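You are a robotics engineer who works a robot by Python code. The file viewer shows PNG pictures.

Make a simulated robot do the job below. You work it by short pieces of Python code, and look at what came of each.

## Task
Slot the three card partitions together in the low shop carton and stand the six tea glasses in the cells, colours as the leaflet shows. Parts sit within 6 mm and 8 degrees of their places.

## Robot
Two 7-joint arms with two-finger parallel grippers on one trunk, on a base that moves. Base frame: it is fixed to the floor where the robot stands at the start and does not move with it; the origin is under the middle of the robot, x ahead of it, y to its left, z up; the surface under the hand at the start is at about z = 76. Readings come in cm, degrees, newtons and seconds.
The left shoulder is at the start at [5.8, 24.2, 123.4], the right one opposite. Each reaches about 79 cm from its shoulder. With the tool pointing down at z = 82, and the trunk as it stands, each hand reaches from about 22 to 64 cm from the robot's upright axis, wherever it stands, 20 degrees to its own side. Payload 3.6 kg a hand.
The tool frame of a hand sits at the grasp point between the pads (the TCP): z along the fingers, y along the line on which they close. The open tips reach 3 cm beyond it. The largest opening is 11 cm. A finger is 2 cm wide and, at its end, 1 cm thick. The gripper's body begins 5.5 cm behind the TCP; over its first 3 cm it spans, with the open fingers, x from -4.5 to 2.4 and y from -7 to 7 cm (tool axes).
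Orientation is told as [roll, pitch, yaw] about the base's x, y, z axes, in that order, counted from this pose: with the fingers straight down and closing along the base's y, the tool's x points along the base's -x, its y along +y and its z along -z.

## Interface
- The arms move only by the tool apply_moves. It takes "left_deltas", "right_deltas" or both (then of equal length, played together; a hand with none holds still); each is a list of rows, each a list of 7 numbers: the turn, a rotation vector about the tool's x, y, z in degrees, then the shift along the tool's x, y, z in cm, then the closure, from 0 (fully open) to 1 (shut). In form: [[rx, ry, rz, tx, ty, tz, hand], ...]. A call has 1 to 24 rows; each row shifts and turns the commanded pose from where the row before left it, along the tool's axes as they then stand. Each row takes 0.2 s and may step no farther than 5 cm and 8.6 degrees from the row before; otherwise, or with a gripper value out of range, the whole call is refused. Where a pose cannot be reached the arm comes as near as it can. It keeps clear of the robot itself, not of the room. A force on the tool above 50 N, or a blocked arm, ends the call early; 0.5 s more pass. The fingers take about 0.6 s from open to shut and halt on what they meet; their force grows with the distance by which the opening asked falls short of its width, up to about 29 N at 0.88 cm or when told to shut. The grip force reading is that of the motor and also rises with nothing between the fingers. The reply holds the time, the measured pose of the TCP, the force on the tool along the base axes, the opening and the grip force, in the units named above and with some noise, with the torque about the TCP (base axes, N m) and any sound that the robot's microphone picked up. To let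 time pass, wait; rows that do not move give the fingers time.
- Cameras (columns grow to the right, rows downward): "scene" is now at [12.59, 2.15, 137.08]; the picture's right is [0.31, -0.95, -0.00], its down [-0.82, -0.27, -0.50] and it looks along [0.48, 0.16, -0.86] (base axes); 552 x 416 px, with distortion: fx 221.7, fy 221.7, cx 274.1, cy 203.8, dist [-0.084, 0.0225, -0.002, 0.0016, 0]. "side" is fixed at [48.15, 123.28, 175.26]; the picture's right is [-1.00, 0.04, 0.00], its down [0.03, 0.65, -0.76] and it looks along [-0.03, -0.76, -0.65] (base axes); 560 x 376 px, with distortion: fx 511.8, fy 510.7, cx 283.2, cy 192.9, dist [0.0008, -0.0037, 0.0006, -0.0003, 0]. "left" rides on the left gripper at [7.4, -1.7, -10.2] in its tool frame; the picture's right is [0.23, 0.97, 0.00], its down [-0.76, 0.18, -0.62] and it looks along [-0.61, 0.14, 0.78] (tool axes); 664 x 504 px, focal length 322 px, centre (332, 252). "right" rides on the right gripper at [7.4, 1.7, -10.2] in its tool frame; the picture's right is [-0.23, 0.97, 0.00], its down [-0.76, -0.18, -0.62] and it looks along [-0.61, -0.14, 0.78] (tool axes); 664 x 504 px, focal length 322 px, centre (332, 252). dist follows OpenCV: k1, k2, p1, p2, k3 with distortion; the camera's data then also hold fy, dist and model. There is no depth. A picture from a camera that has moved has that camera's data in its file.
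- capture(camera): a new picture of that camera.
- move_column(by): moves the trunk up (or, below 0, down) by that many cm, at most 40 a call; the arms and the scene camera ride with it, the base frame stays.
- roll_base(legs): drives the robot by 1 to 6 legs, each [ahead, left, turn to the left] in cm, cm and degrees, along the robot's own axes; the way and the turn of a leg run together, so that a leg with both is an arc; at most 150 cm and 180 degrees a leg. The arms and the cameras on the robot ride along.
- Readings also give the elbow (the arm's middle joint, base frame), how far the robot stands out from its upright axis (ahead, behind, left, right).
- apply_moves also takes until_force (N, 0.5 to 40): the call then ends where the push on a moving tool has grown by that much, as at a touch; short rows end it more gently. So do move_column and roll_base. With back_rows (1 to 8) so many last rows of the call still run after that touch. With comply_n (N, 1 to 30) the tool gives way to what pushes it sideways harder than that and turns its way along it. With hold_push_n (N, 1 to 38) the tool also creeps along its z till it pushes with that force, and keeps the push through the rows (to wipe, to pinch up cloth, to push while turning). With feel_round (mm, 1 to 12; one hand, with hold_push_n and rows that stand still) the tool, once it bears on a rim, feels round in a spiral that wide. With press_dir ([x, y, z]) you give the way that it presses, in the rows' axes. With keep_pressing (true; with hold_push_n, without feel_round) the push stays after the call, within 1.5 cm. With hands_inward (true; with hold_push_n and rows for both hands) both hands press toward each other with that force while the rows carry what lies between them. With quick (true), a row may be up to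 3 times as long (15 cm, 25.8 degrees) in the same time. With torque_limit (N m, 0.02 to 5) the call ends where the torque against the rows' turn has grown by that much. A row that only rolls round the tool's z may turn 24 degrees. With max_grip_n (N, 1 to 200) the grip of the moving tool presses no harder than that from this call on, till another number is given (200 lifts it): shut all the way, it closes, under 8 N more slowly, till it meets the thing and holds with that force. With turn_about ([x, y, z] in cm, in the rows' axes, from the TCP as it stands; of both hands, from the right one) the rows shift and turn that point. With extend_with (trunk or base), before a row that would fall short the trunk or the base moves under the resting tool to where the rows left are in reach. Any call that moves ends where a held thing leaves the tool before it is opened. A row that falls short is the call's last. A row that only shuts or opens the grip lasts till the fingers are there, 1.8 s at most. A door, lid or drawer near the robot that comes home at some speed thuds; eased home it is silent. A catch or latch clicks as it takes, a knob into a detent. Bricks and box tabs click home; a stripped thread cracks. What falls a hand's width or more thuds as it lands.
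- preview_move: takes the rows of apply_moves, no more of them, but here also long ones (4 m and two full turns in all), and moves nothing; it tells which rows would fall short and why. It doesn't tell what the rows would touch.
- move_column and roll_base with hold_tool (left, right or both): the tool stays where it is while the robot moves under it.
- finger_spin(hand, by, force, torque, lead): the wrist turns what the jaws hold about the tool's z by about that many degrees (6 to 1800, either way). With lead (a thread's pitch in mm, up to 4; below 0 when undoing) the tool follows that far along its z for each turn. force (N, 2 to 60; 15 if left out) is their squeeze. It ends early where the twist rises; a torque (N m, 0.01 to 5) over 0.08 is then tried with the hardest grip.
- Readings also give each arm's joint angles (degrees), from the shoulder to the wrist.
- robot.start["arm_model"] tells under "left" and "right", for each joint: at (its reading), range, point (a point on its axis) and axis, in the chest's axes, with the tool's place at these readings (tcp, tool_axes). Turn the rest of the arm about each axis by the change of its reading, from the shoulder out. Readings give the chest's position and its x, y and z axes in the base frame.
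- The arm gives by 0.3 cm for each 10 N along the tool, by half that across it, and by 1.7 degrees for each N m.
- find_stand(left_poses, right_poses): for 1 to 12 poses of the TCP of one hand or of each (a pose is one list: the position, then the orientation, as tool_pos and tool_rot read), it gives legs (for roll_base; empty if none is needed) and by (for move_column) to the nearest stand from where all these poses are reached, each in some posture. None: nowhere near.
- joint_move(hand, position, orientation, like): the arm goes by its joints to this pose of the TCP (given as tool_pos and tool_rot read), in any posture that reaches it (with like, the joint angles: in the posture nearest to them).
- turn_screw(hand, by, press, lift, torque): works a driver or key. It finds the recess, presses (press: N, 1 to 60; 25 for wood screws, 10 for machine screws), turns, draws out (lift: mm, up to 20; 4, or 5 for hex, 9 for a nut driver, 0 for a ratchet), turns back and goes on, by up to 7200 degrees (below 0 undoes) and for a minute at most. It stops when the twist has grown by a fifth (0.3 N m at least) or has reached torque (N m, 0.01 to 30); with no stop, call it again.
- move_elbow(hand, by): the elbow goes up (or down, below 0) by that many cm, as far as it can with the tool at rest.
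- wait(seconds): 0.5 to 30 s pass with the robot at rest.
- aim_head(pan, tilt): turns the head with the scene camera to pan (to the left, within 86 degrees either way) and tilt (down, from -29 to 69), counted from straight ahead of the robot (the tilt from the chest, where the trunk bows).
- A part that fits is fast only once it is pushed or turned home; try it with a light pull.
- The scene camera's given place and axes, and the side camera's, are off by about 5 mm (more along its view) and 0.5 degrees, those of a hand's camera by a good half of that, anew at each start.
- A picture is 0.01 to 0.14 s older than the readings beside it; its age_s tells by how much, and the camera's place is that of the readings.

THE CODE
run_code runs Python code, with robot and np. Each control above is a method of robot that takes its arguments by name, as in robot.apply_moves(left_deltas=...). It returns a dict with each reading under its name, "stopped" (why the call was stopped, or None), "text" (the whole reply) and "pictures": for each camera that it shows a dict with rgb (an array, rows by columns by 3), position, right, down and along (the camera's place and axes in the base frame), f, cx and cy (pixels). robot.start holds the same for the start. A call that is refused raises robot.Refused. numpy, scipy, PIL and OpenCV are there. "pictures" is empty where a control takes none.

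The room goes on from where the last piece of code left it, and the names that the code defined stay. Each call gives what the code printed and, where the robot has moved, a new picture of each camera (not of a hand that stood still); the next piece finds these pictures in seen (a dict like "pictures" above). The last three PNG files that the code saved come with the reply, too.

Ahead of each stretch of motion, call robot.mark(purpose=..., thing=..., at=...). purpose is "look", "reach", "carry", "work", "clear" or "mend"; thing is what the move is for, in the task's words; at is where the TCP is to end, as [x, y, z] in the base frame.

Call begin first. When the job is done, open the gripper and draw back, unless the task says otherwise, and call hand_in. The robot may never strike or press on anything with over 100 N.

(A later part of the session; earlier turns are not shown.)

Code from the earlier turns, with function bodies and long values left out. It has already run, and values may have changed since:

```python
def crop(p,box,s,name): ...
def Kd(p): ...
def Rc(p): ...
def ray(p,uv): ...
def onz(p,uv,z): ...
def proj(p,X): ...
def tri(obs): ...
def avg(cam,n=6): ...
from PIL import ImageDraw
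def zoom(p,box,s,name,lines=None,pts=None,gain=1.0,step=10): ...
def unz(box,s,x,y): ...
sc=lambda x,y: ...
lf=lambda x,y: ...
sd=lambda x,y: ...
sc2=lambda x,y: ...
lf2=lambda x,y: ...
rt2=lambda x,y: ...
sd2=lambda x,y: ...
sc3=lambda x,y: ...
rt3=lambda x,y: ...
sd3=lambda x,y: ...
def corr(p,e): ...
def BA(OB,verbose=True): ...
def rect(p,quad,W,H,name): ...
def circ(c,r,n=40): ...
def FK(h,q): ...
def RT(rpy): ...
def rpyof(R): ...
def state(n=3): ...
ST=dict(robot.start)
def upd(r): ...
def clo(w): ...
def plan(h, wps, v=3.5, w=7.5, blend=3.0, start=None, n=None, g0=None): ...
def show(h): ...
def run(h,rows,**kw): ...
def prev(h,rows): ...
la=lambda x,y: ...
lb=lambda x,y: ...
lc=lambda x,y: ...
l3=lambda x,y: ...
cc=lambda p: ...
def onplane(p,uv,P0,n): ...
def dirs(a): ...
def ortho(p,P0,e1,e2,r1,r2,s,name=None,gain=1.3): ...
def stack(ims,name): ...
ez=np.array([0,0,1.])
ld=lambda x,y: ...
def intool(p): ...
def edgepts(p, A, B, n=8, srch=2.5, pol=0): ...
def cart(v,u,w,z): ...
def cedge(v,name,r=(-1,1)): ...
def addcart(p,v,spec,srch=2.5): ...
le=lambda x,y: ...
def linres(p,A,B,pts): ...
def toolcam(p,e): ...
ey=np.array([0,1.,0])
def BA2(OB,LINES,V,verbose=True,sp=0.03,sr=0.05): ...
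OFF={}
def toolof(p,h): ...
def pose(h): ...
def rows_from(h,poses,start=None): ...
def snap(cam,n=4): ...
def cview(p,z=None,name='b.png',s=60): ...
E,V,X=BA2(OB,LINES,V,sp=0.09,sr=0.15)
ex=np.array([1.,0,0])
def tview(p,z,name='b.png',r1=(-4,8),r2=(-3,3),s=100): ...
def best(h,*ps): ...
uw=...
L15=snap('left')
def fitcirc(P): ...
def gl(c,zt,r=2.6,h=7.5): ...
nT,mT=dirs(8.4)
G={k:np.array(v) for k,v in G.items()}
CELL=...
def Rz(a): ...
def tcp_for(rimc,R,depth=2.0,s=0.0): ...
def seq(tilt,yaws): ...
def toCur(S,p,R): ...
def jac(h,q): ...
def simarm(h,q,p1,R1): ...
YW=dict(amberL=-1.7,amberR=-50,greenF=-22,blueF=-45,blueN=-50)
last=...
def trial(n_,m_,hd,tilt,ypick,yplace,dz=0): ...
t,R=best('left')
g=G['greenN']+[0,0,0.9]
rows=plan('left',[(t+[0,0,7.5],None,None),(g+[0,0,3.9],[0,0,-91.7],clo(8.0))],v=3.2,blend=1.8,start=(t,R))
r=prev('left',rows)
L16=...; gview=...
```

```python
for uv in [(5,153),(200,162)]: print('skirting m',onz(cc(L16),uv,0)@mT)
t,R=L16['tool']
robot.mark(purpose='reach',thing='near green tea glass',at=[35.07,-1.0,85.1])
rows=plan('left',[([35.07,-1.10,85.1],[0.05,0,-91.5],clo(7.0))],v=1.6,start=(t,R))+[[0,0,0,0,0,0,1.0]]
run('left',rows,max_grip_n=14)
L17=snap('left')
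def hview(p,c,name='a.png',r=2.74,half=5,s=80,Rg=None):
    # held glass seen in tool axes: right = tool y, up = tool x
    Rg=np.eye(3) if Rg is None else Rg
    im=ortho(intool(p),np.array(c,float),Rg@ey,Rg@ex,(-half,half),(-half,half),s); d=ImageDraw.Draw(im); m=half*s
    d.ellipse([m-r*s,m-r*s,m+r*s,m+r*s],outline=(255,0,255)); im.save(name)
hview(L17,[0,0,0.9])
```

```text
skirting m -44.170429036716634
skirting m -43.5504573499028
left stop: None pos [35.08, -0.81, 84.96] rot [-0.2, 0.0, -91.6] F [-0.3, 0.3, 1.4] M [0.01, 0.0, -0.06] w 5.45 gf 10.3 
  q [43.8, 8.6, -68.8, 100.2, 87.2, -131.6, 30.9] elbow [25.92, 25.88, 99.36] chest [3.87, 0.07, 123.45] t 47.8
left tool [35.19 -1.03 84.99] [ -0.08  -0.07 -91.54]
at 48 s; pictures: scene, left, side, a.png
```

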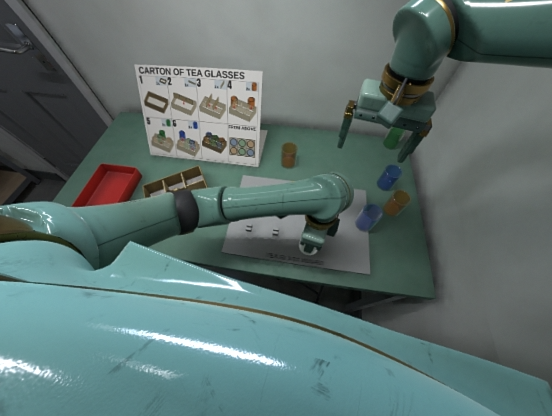

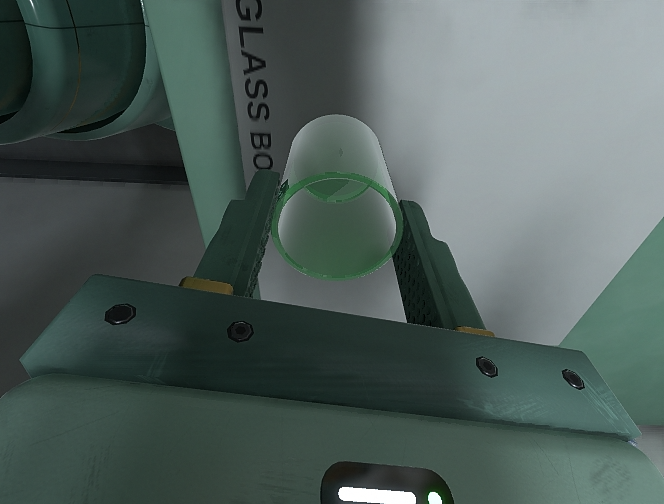

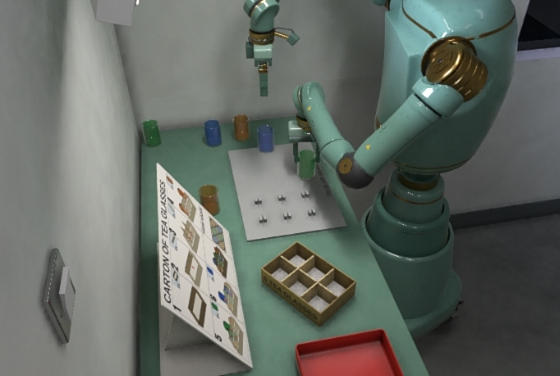

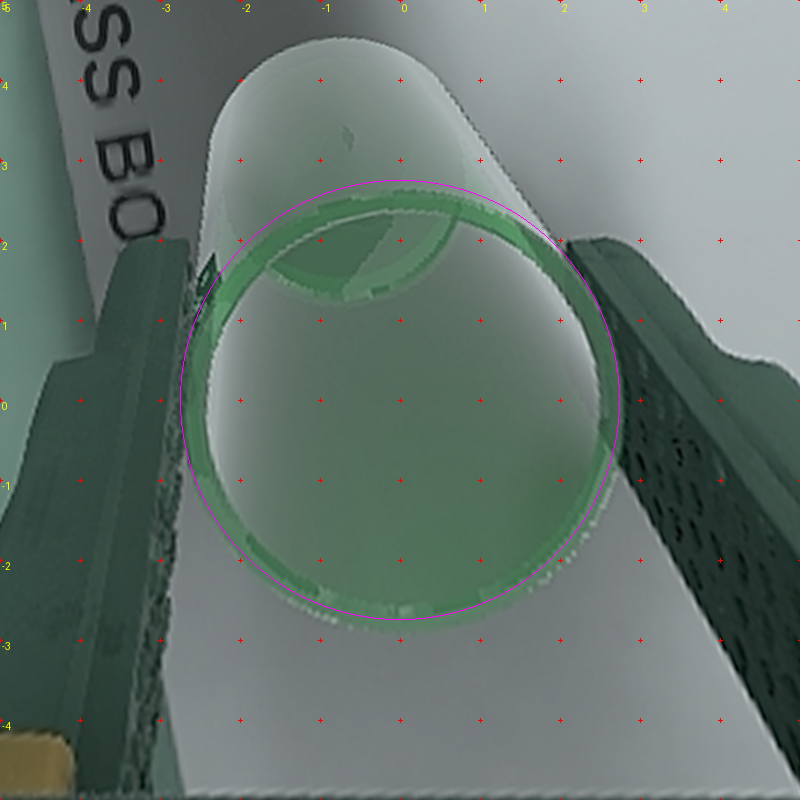

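```python
t,R=best('left',L17)
rows=plan('left',[(t+[0,1,5.5],None,None),([42,32,94],[0,0,-46.7],None)],v=3.0,blend=2.0,start=(t,R))
r=prev('left',rows)
robot.mark(purpose='carry',thing='near green tea glass',at=[42,32,94])
run('left',rows)
L18=snap('left'); hview(L18,[0,0,0.9])
def leg_to(S):
    b=ST['robot x, y, heading']; d=(Rz(-b[2])@np.array([S[0]-b[0],S[1]-b[1],0]))[:2]; th=np.radians(S[2]-b[2])
    M=np.array([[np.sin(th),np.cos(th)-1],[1-np.cos(th),np.sin(th)]])/th if abs(th)>1e-6 else np.eye(2)
    return [*map(float,np.linalg.solve(M,d)),float(np.degrees(th))]
b=8.3*nT+12*mT; S=[b[0],b[1],45]; print(S,leg_to(S))
```

```text
15 rows: every row is in reach
left stop: None pos [41.97, 32.14, 93.96] rot [0.2, 0.1, -46.9] F [0.0, 0.5, -0.7] M [-0.02, 0.02, -0.01] w 5.42 gf 14.3 
  q [42.4, 56.6, -41.4, 112.4, 108.3, -123.9, 37.7] elbow [18.28, 49.13, 109.47] chest [3.89, 0.08, 123.45] t 51.3
left tool [41.94 32.26 93.98] [  0.17   0.06 -46.84]
[np.float64(6.457964020843864), np.float64(13.083757132623877), 45] [10.971649549947728, 9.899771553701317, 45.3]
at 51 s; pictures: scene, left, side, a.png
```

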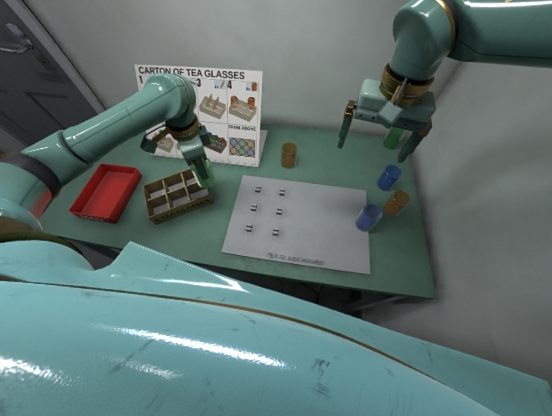

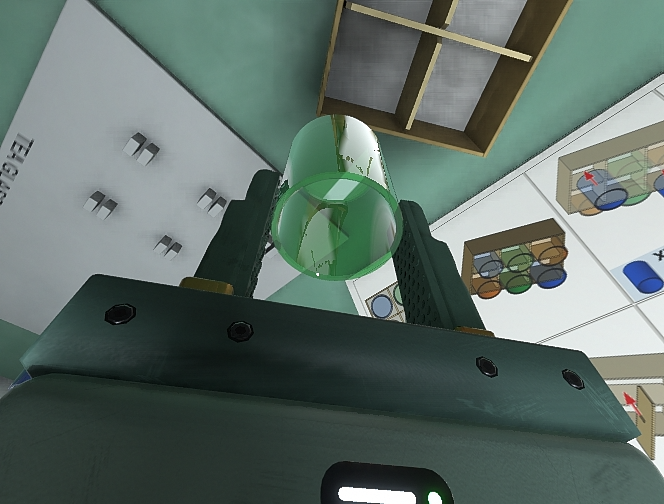

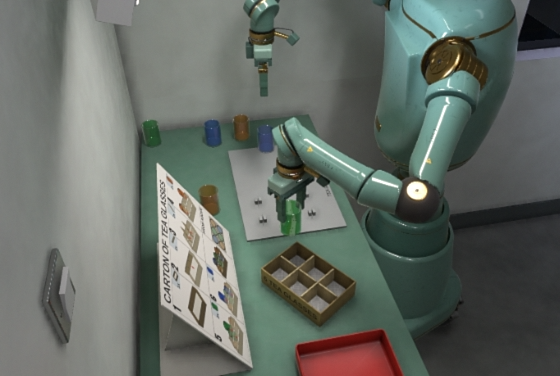

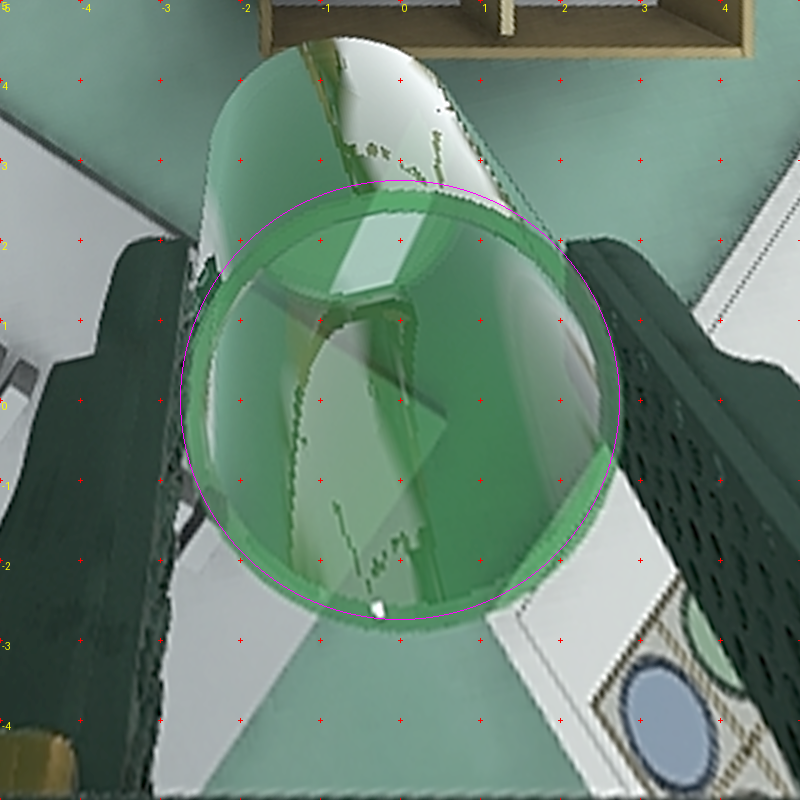

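```python
robot.mark(purpose='reach',thing='amber tea glass by the leaflet',at=[63.9,13.6,84.4])
r=upd(robot.roll_base(legs=[leg_to(S)])); print(r['text'])
```

```text
time: 53.6
left_tool_pos: [12.23, 65.8, 94.02]
left_tool_rot: [0.1, -0.1, -0.9]
left_force: [0.1, 0.2, -0.3]
left_moment: [-0.02, -0.01, 0.03]
left_width: 5.42
left_gripper_force: 14.1
left_joint angles: [42.4, 56.8, -41.3, 112.4, 108.4, -123.6, 37.7]
left_elbow: [-16.0, 60.86, 109.44]
right_tool_pos: [44.29, 42.43, 107.84]
right_tool_rot: [-0.1, 0.0, 45.9]
right_force: [-0.9, 1.0, 0.1]
right_moment: [-0.02, 0.0, -0.04]
right_width: 10.98
right_gripper_force: 0.1
right_joint angles: [113.0, 20.9, -105.7, 94.1, -103.6, 95.6, -139.2]
right_elbow: [53.81, 15.3, 131.1]
trunk travel left (down, up): [-34.8, 41.5]
robot x, y, heading: [6.49, 13.12, 45.8]
stands out: [53.4, 30.1, 57.1, 39.3]
chest position: [8.95, 16.09, 123.49]
chest axes: [[0.6924, 0.7133, -0.1085], [-0.7176, 0.6965, -0.0008], [0.075, 0.0784, 0.9941]]
head pan, tilt: [18.1, 59.7]
at 54 s; pictures: scene, right, left, side
```

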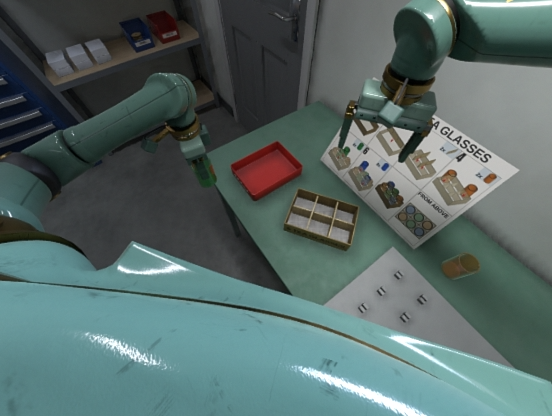

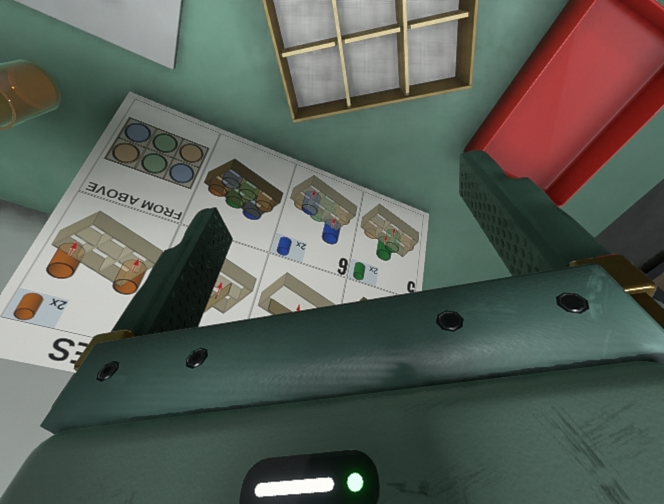

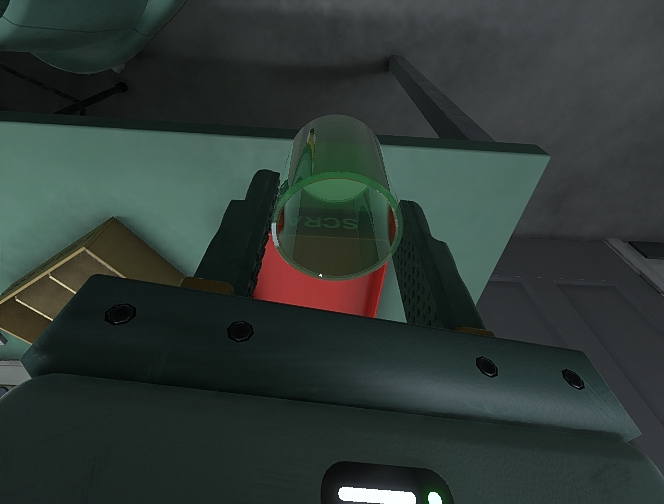

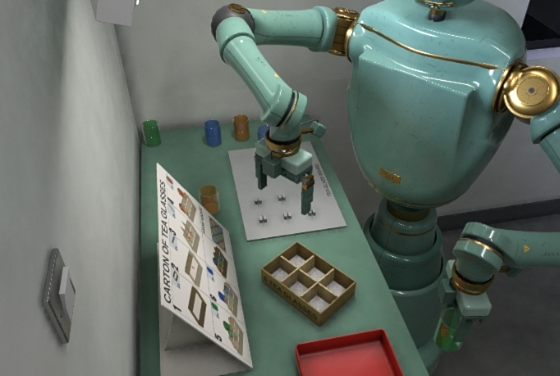

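```python
R1=snap('right'); Sd=snap('side'); Sc=snap('scene')
zoom(cc(R1),(90,40,230,170),8,'a.png',pts=[X[k] for k in ['leafR','leafR2','leafR3','matFL']],gain=1.3)
cview(R1); cview(L18,name='c.png')
g=G['amberL']+[0,0,0.9]
t,R=best('right',R1)
rows=plan('right',[(g+[-0.7,1,7],[0,0,-10],clo(8.0)),(g+[0,0,3.9],None,None)],v=3.5,blend=2.5,start=(t,R))
r=prev('right',rows)
```

```text
right tool [ 44.38  42.61 107.73] [-0.02  0.23 45.87]
13 rows: every row is in reach
at 54 s; pictures: scene, side, a.png, b.png, c.png
```

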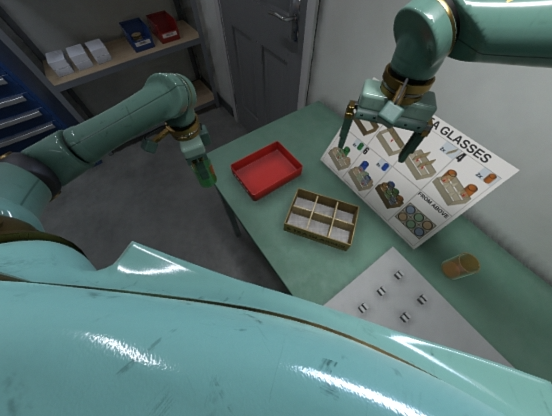

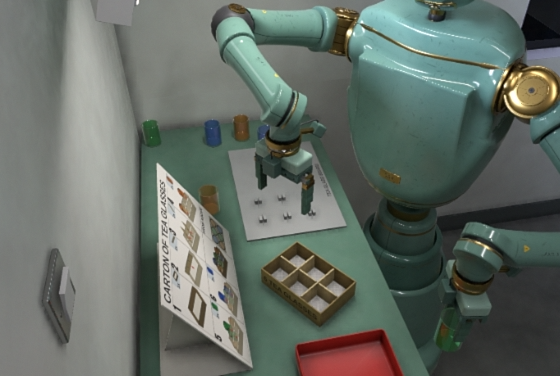

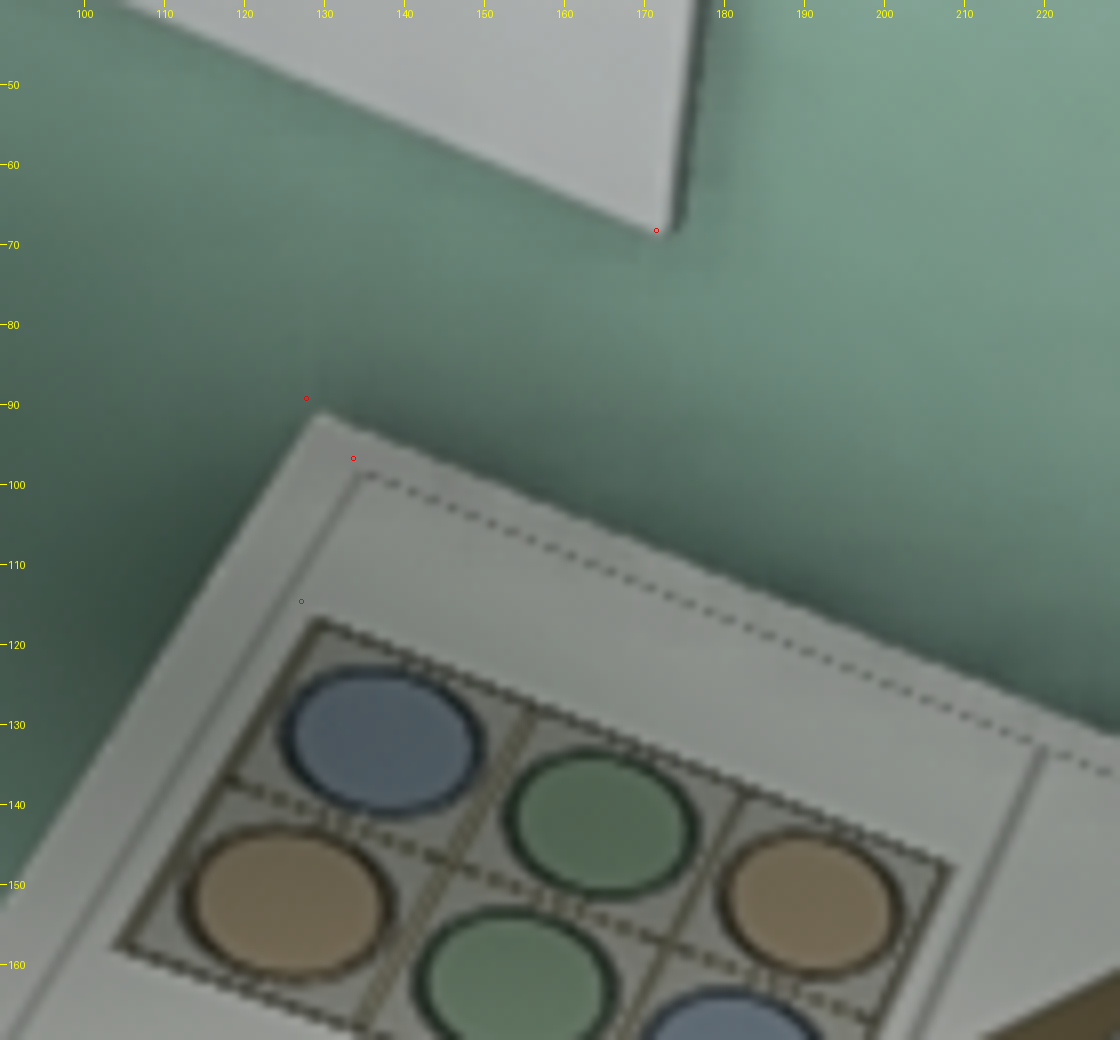

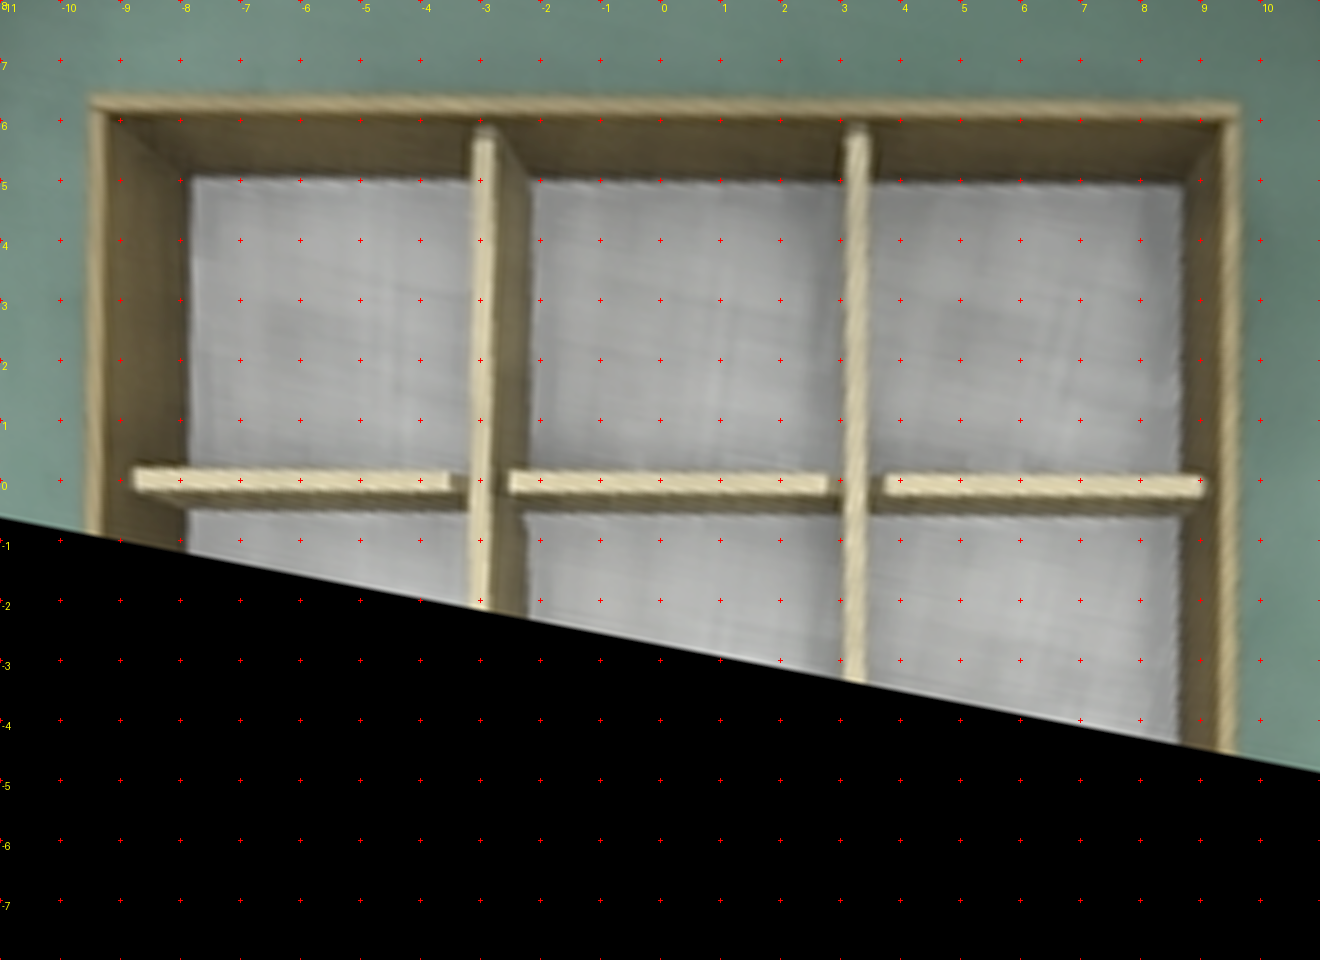

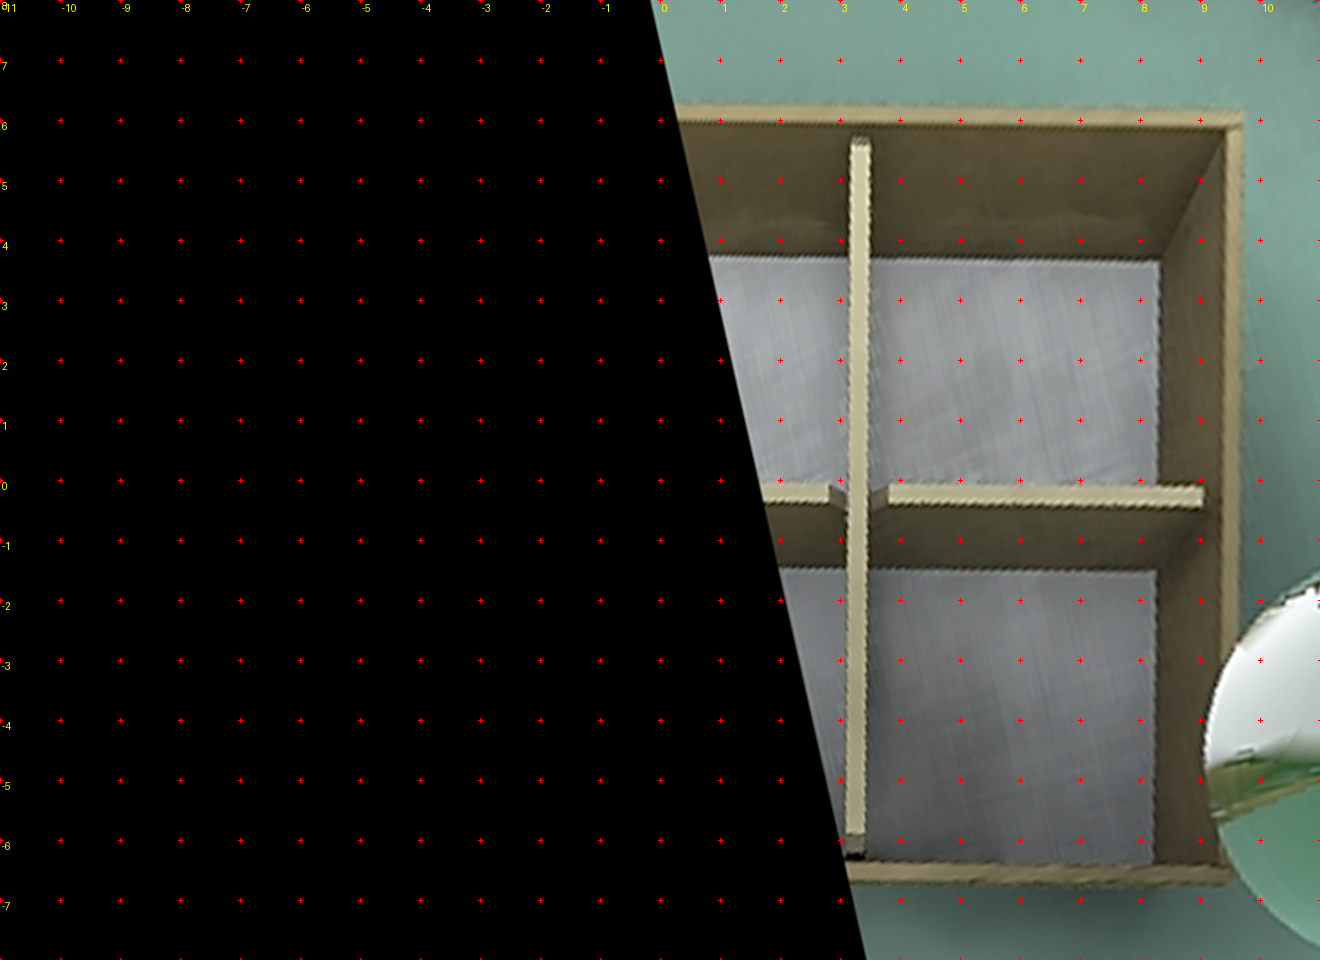

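```python
c=cart(V,-0.03,-0.11,0); V['cx'],V['cy'],V['th']=c[0],c[1],43.2; W,U=dirs(V['th'])
robot.mark(purpose='reach',thing='amber tea glass by the leaflet',at=list(g))
run('right',rows)
R2=snap('right'); gview(R2,G['amberL'],r=2.74); zoom(R2,(180,60,480,310),4,'a.png',step=20,gain=1.4)
```

```text
right stop: None pos [63.69, 13.52, 88.19] rot [0.0, -0.1, -10.0] F [0.2, -0.8, -0.6] M [0.01, -0.01, 0.02] w 8.09 gf 0.1 
  q [94.1, 71.8, -117.8, 104.2, -118.9, 72.4, -109.4] elbow [57.03, -10.88, 121.47] chest [8.92, 15.94, 123.47] t 56.7
right tool [64.   13.49 88.21] [ 0.11  0.07 -9.95]
at 57 s; pictures: scene, right, side, b.png, a.png
```

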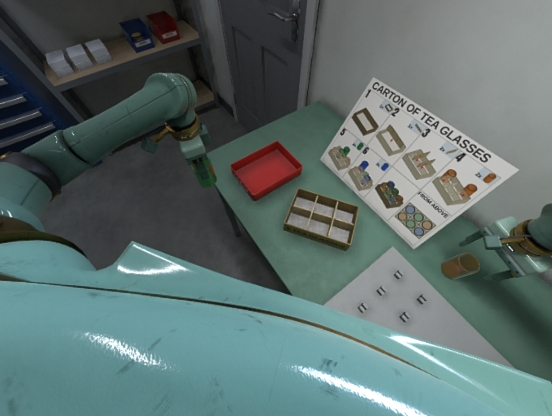

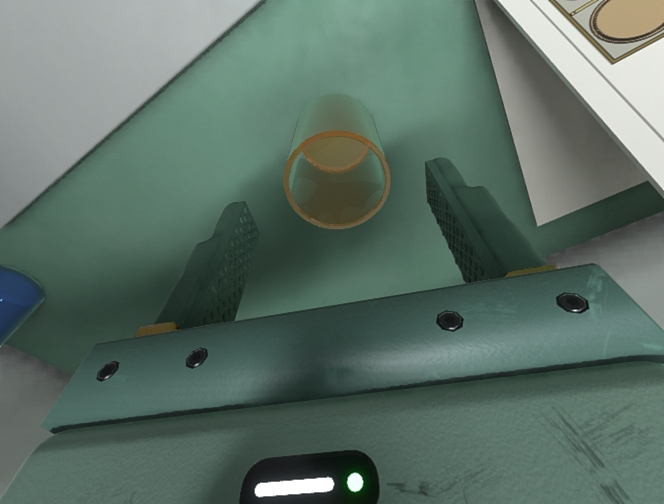

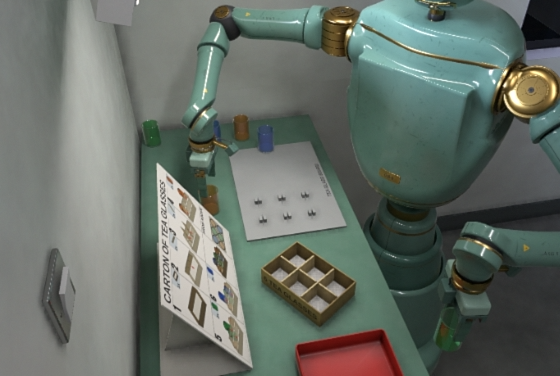

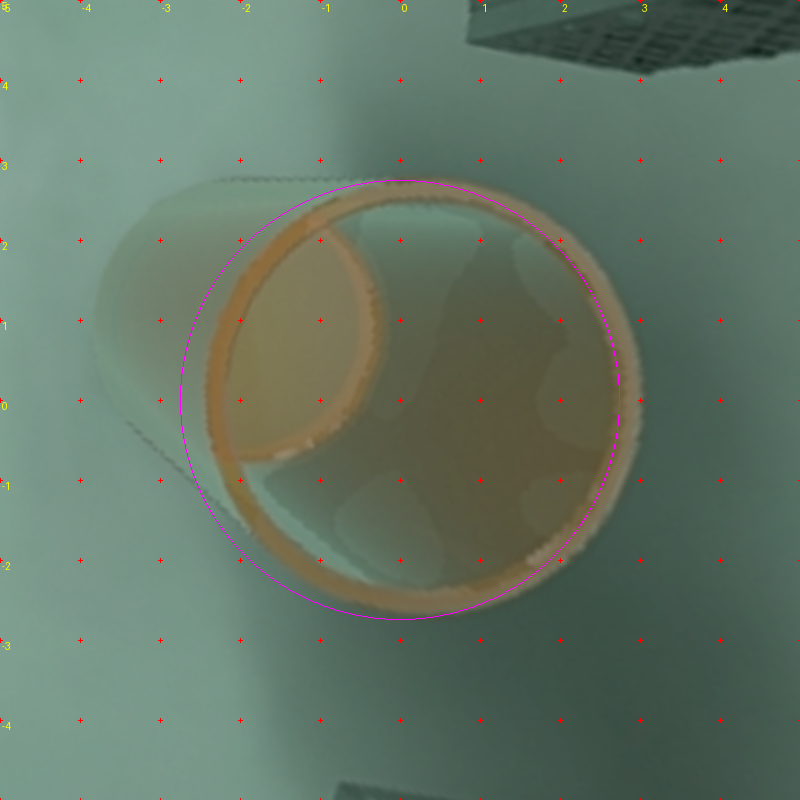

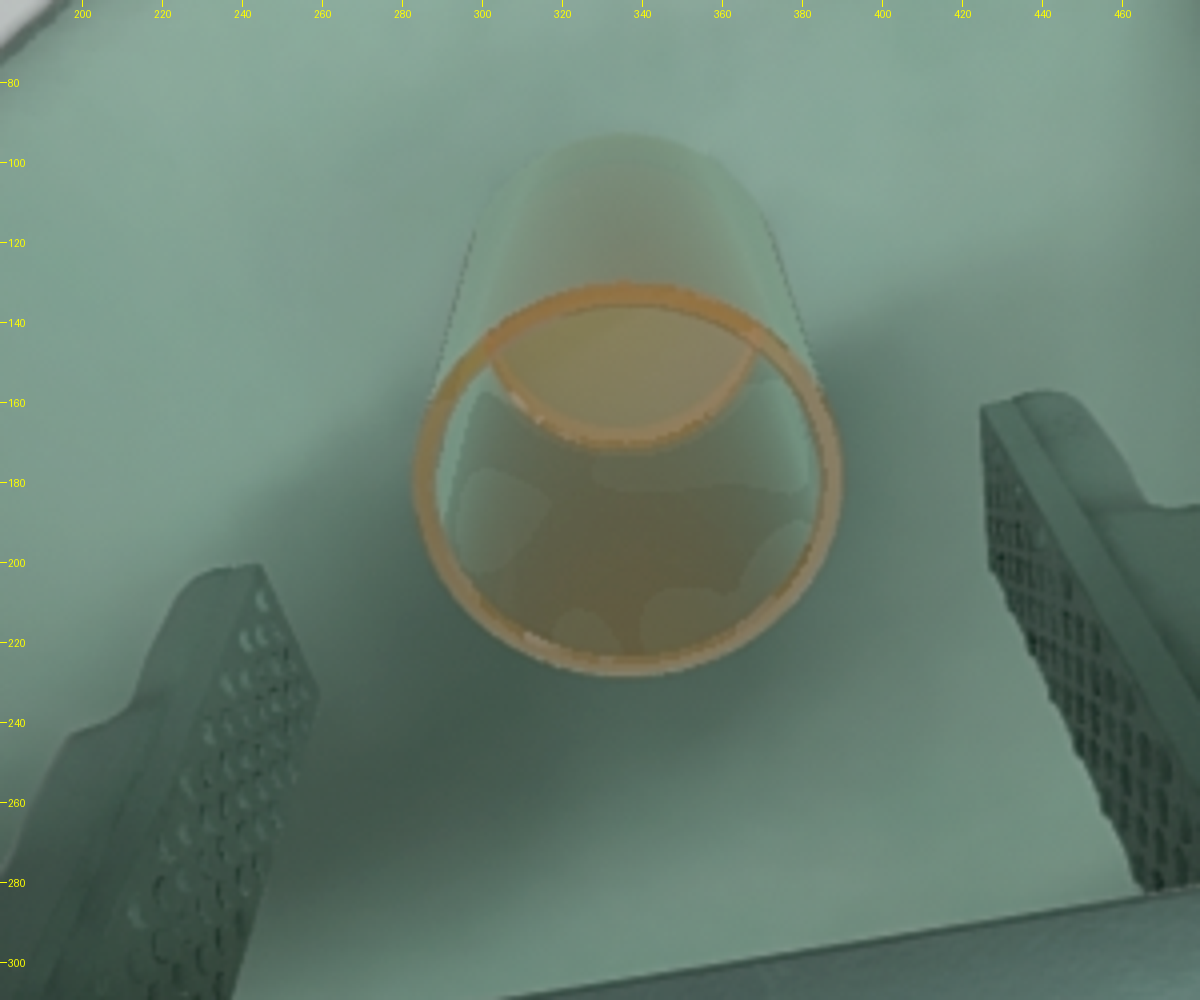

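```python
q=intool(R2); F=np.array([onz(q,unz((180,60),4,*xy),2.9) for xy in [(980,408),(990,570),(260,565),(321,692)]]); print(F,F.mean(0),q['position'])
dF=F.mean(0); dF[2]=0
E['right'][:3]-=OFF['right'][1].T@dF*0.85
t,R=R2['tool']; tgt=G['amberL']+[0.29,0.04,0.9]-R@dF*0.85; print(tgt)
if np.linalg.norm(dF)<0.45:
    robot.mark(purpose='reach',thing='amber tea glass by the leaflet',at=list(tgt))
    rows=plan('right',[(tgt,[0.05,0.08,-10],clo(7.0))],v=1.6,start=(t,R))+[[0,0,0,0,0,0,1.0]]
    run('right',rows,max_grip_n=14)
    R3=snap('right'); hview(R3,[0,0,0.9])
```

```text
[[ 0.95  4.23  2.9 ]
 [-1.08  4.24  2.9 ]
 [ 0.91 -4.02  2.9 ]
 [-0.94 -3.98  2.9 ]] [-0.04  0.12  2.9 ] [  7.29   1.64 -10.27]
[64.11 13.53 84.4 ]
right stop: None pos [63.91, 13.5, 84.48] rot [-0.2, 0.1, -10.0] F [-0.2, 0.6, 0.4] M [0.01, 0.0, 0.01] w 5.47 gf 14.8 
  q [88.2, 68.5, -117.7, 99.5, -118.1, 66.1, -107.3] elbow [57.14, -9.17, 119.78] chest [8.93, 15.94, 123.47] t 60.0
right tool [64.12 13.45 84.38] [ -0.07   0.16 -10.06]
at 60 s; pictures: scene, right, side, a.png
```

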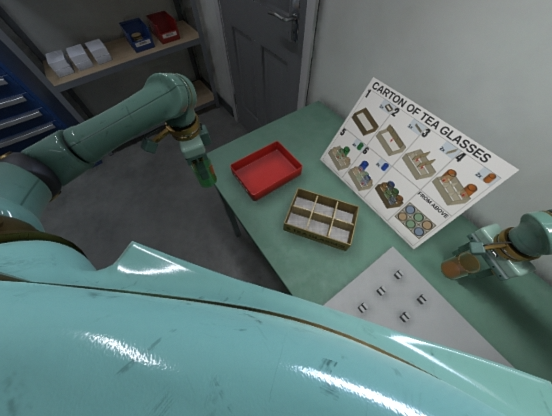

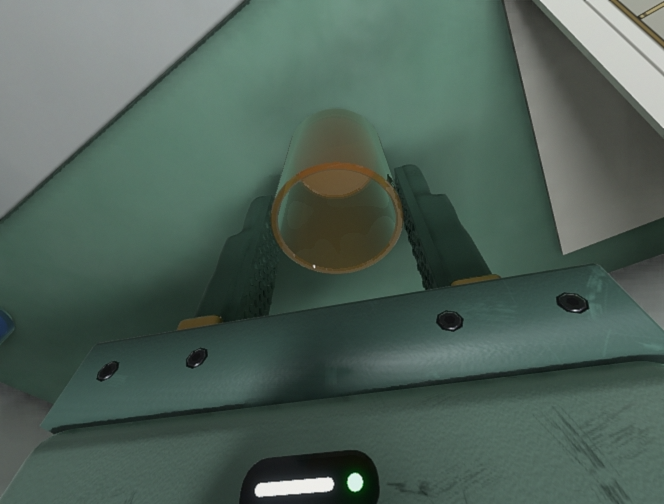

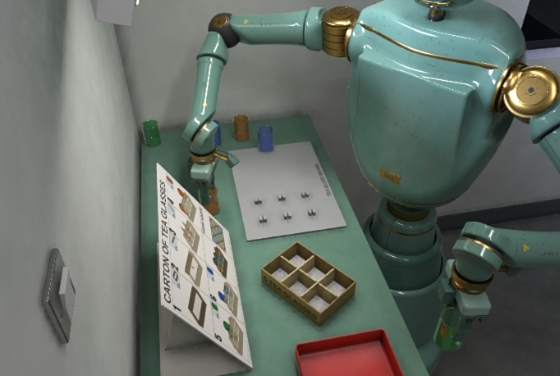

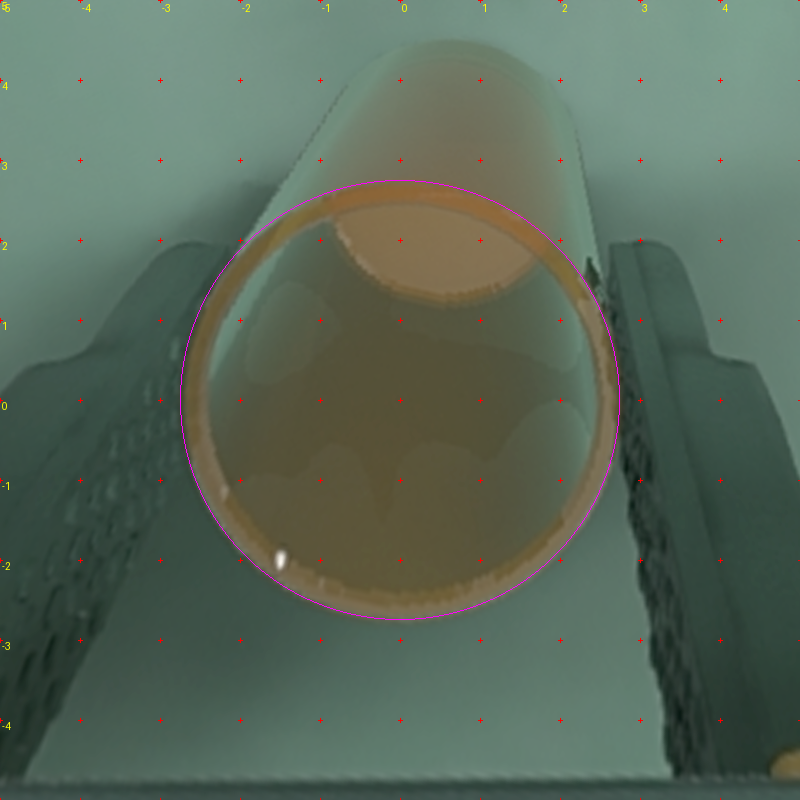

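```python
CELL=dict(amberL=(6.24,-3.14),amberR=(-6.36,3.17),greenF=(-0.12,3.17),greenN=(-0.12,-3.14),blueF=(6.24,3.17),blueN=(-6.36,-3.14))
def held_view(p,rimc=(0,0,0.9),axis=(0,0,1),name='b.png',s=60):
    t,R=p['tool']; bot=t+R@(np.array(rimc)+7.5*np.array(axis)); q=uw(bot); print('glass bottom (image x, w, z)',-q[0].round(2),q[1].round(2),q[2].round(2),'cam',uw(cc(p)['position'])*[-1,1,1])
    im=cview(p,name=None,s=s); d=ImageDraw.Draw(im); x,y=(11-q[0])*s,(8-q[1])*s; r=2.73*s
    d.ellipse([x-r,y-r,x+r,y+r],outline=(255,0,255)); im.save(name)
t,R=best('right',R3); tg=cart(V,*CELL['amberL'],90.7)
rows=plan('right',[(t+[-1,0,9],None,None),(tg+[0,0,2.2],[-0.1,0.1,-1.8],None),(tg,None,None)],v=3.2,blend=2.0,start=(t,R))
r=prev('right',rows)
if 'every row' in r['text']:
    robot.mark(purpose='carry',thing='amber tea glass',at=[tg[0],tg[1],84.7])
    run('right',rows); R4=snap('right'); held_view(R4)
```

```text
19 rows: every row is in reach
right stop: None pos [31.71, 45.76, 90.85] rot [0.0, -0.1, -1.7] F [-0.3, 0.5, -1.7] M [-0.01, 0.05, -0.01] w 5.47 gf 14.0 
  q [89.2, 2.7, -106.7, 87.6, -122.0, 86.6, -70.6] elbow [48.1, 23.9, 118.81] chest [8.96, 16.12, 123.5] t 64.2
right tool [31.89 45.79 90.78] [ 0.14  0.02 -1.73]
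glass bottom (image x, w, z) -6.3 -3.07 82.38 cam [-12.53  -7.19 101.05]
at 64 s; pictures: scene, right, side, b.png
```

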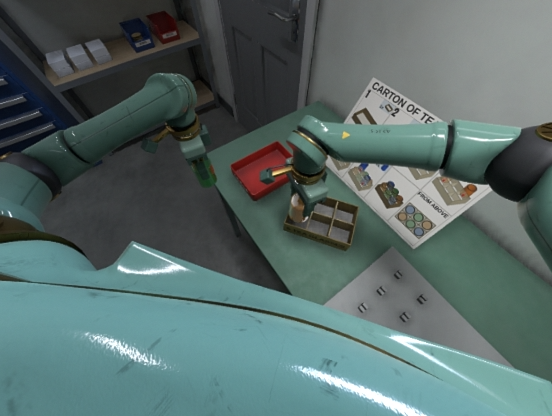

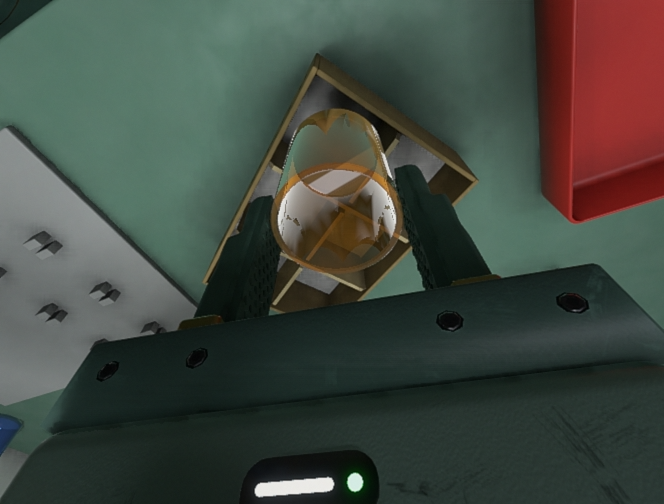

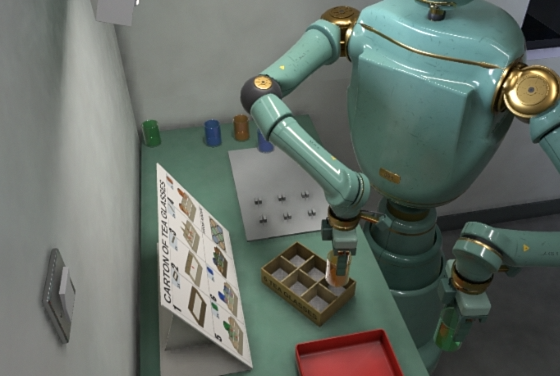

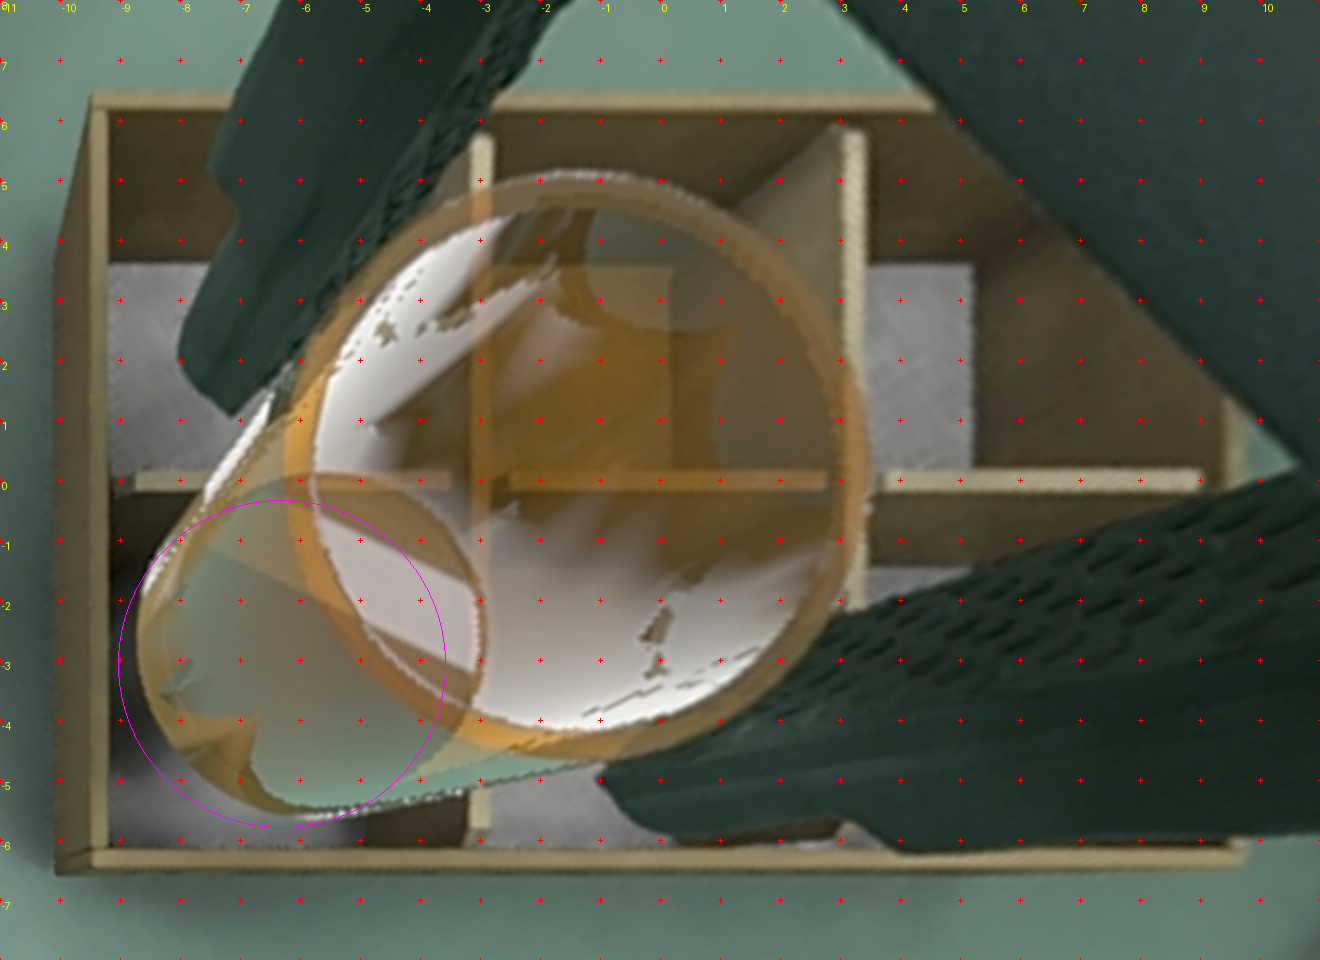

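```python
def lower(h,p,dx,dw,zend,thing):
    t,R=p['tool']; xy=(t-dx*U+dw*W)[:2]
    zs=zend+np.array([5.6,5.15,4.8,4.45,4.0,3.0,2.0,1.2,0.7,0.4,0.2,0.03,-0.12,-0.27,-0.42,-0.55])
    zs=zs[zs<t[2]-0.15]
    robot.mark(purpose='carry',thing=thing,at=[*xy,zend])
    return run(h,rows_from(h,[([*xy,z],R,1.0) for z in zs],start=(t,R)),until_force=3.5)
r=lower('right',R4,0.17,-0.05,84.7,'amber tea glass')
R5=snap('right'); hview(R5,[0,0,0.9]); Sd=snap('side'); zoom(Sd,(250,212,366,336),8,'c.png',gain=1.2)
```

```text
right stop: stopped in row 14 (right hand): the force on the tool changed by as much as was asked; the commanded pose now lies on the row's line, as far along as the tool got pos [31.78, 45.49, 84.7] rot [0.0, -0.1, -1.7] F [-0.5, 0.0, 0.9] M [-0.03, 0.05, -0.01] w 5.47 gf 13.9 
  q [82.5, 1.1, -110.1, 81.8, -124.7, 81.1, -70.3] elbow [47.12, 23.69, 114.67] chest [8.94, 16.12, 123.5] t 67.9
right tool [31.99 45.55 84.75] [ 0.14  0.05 -1.74]
at 68 s; pictures: scene, right, side, a.png, c.png
```

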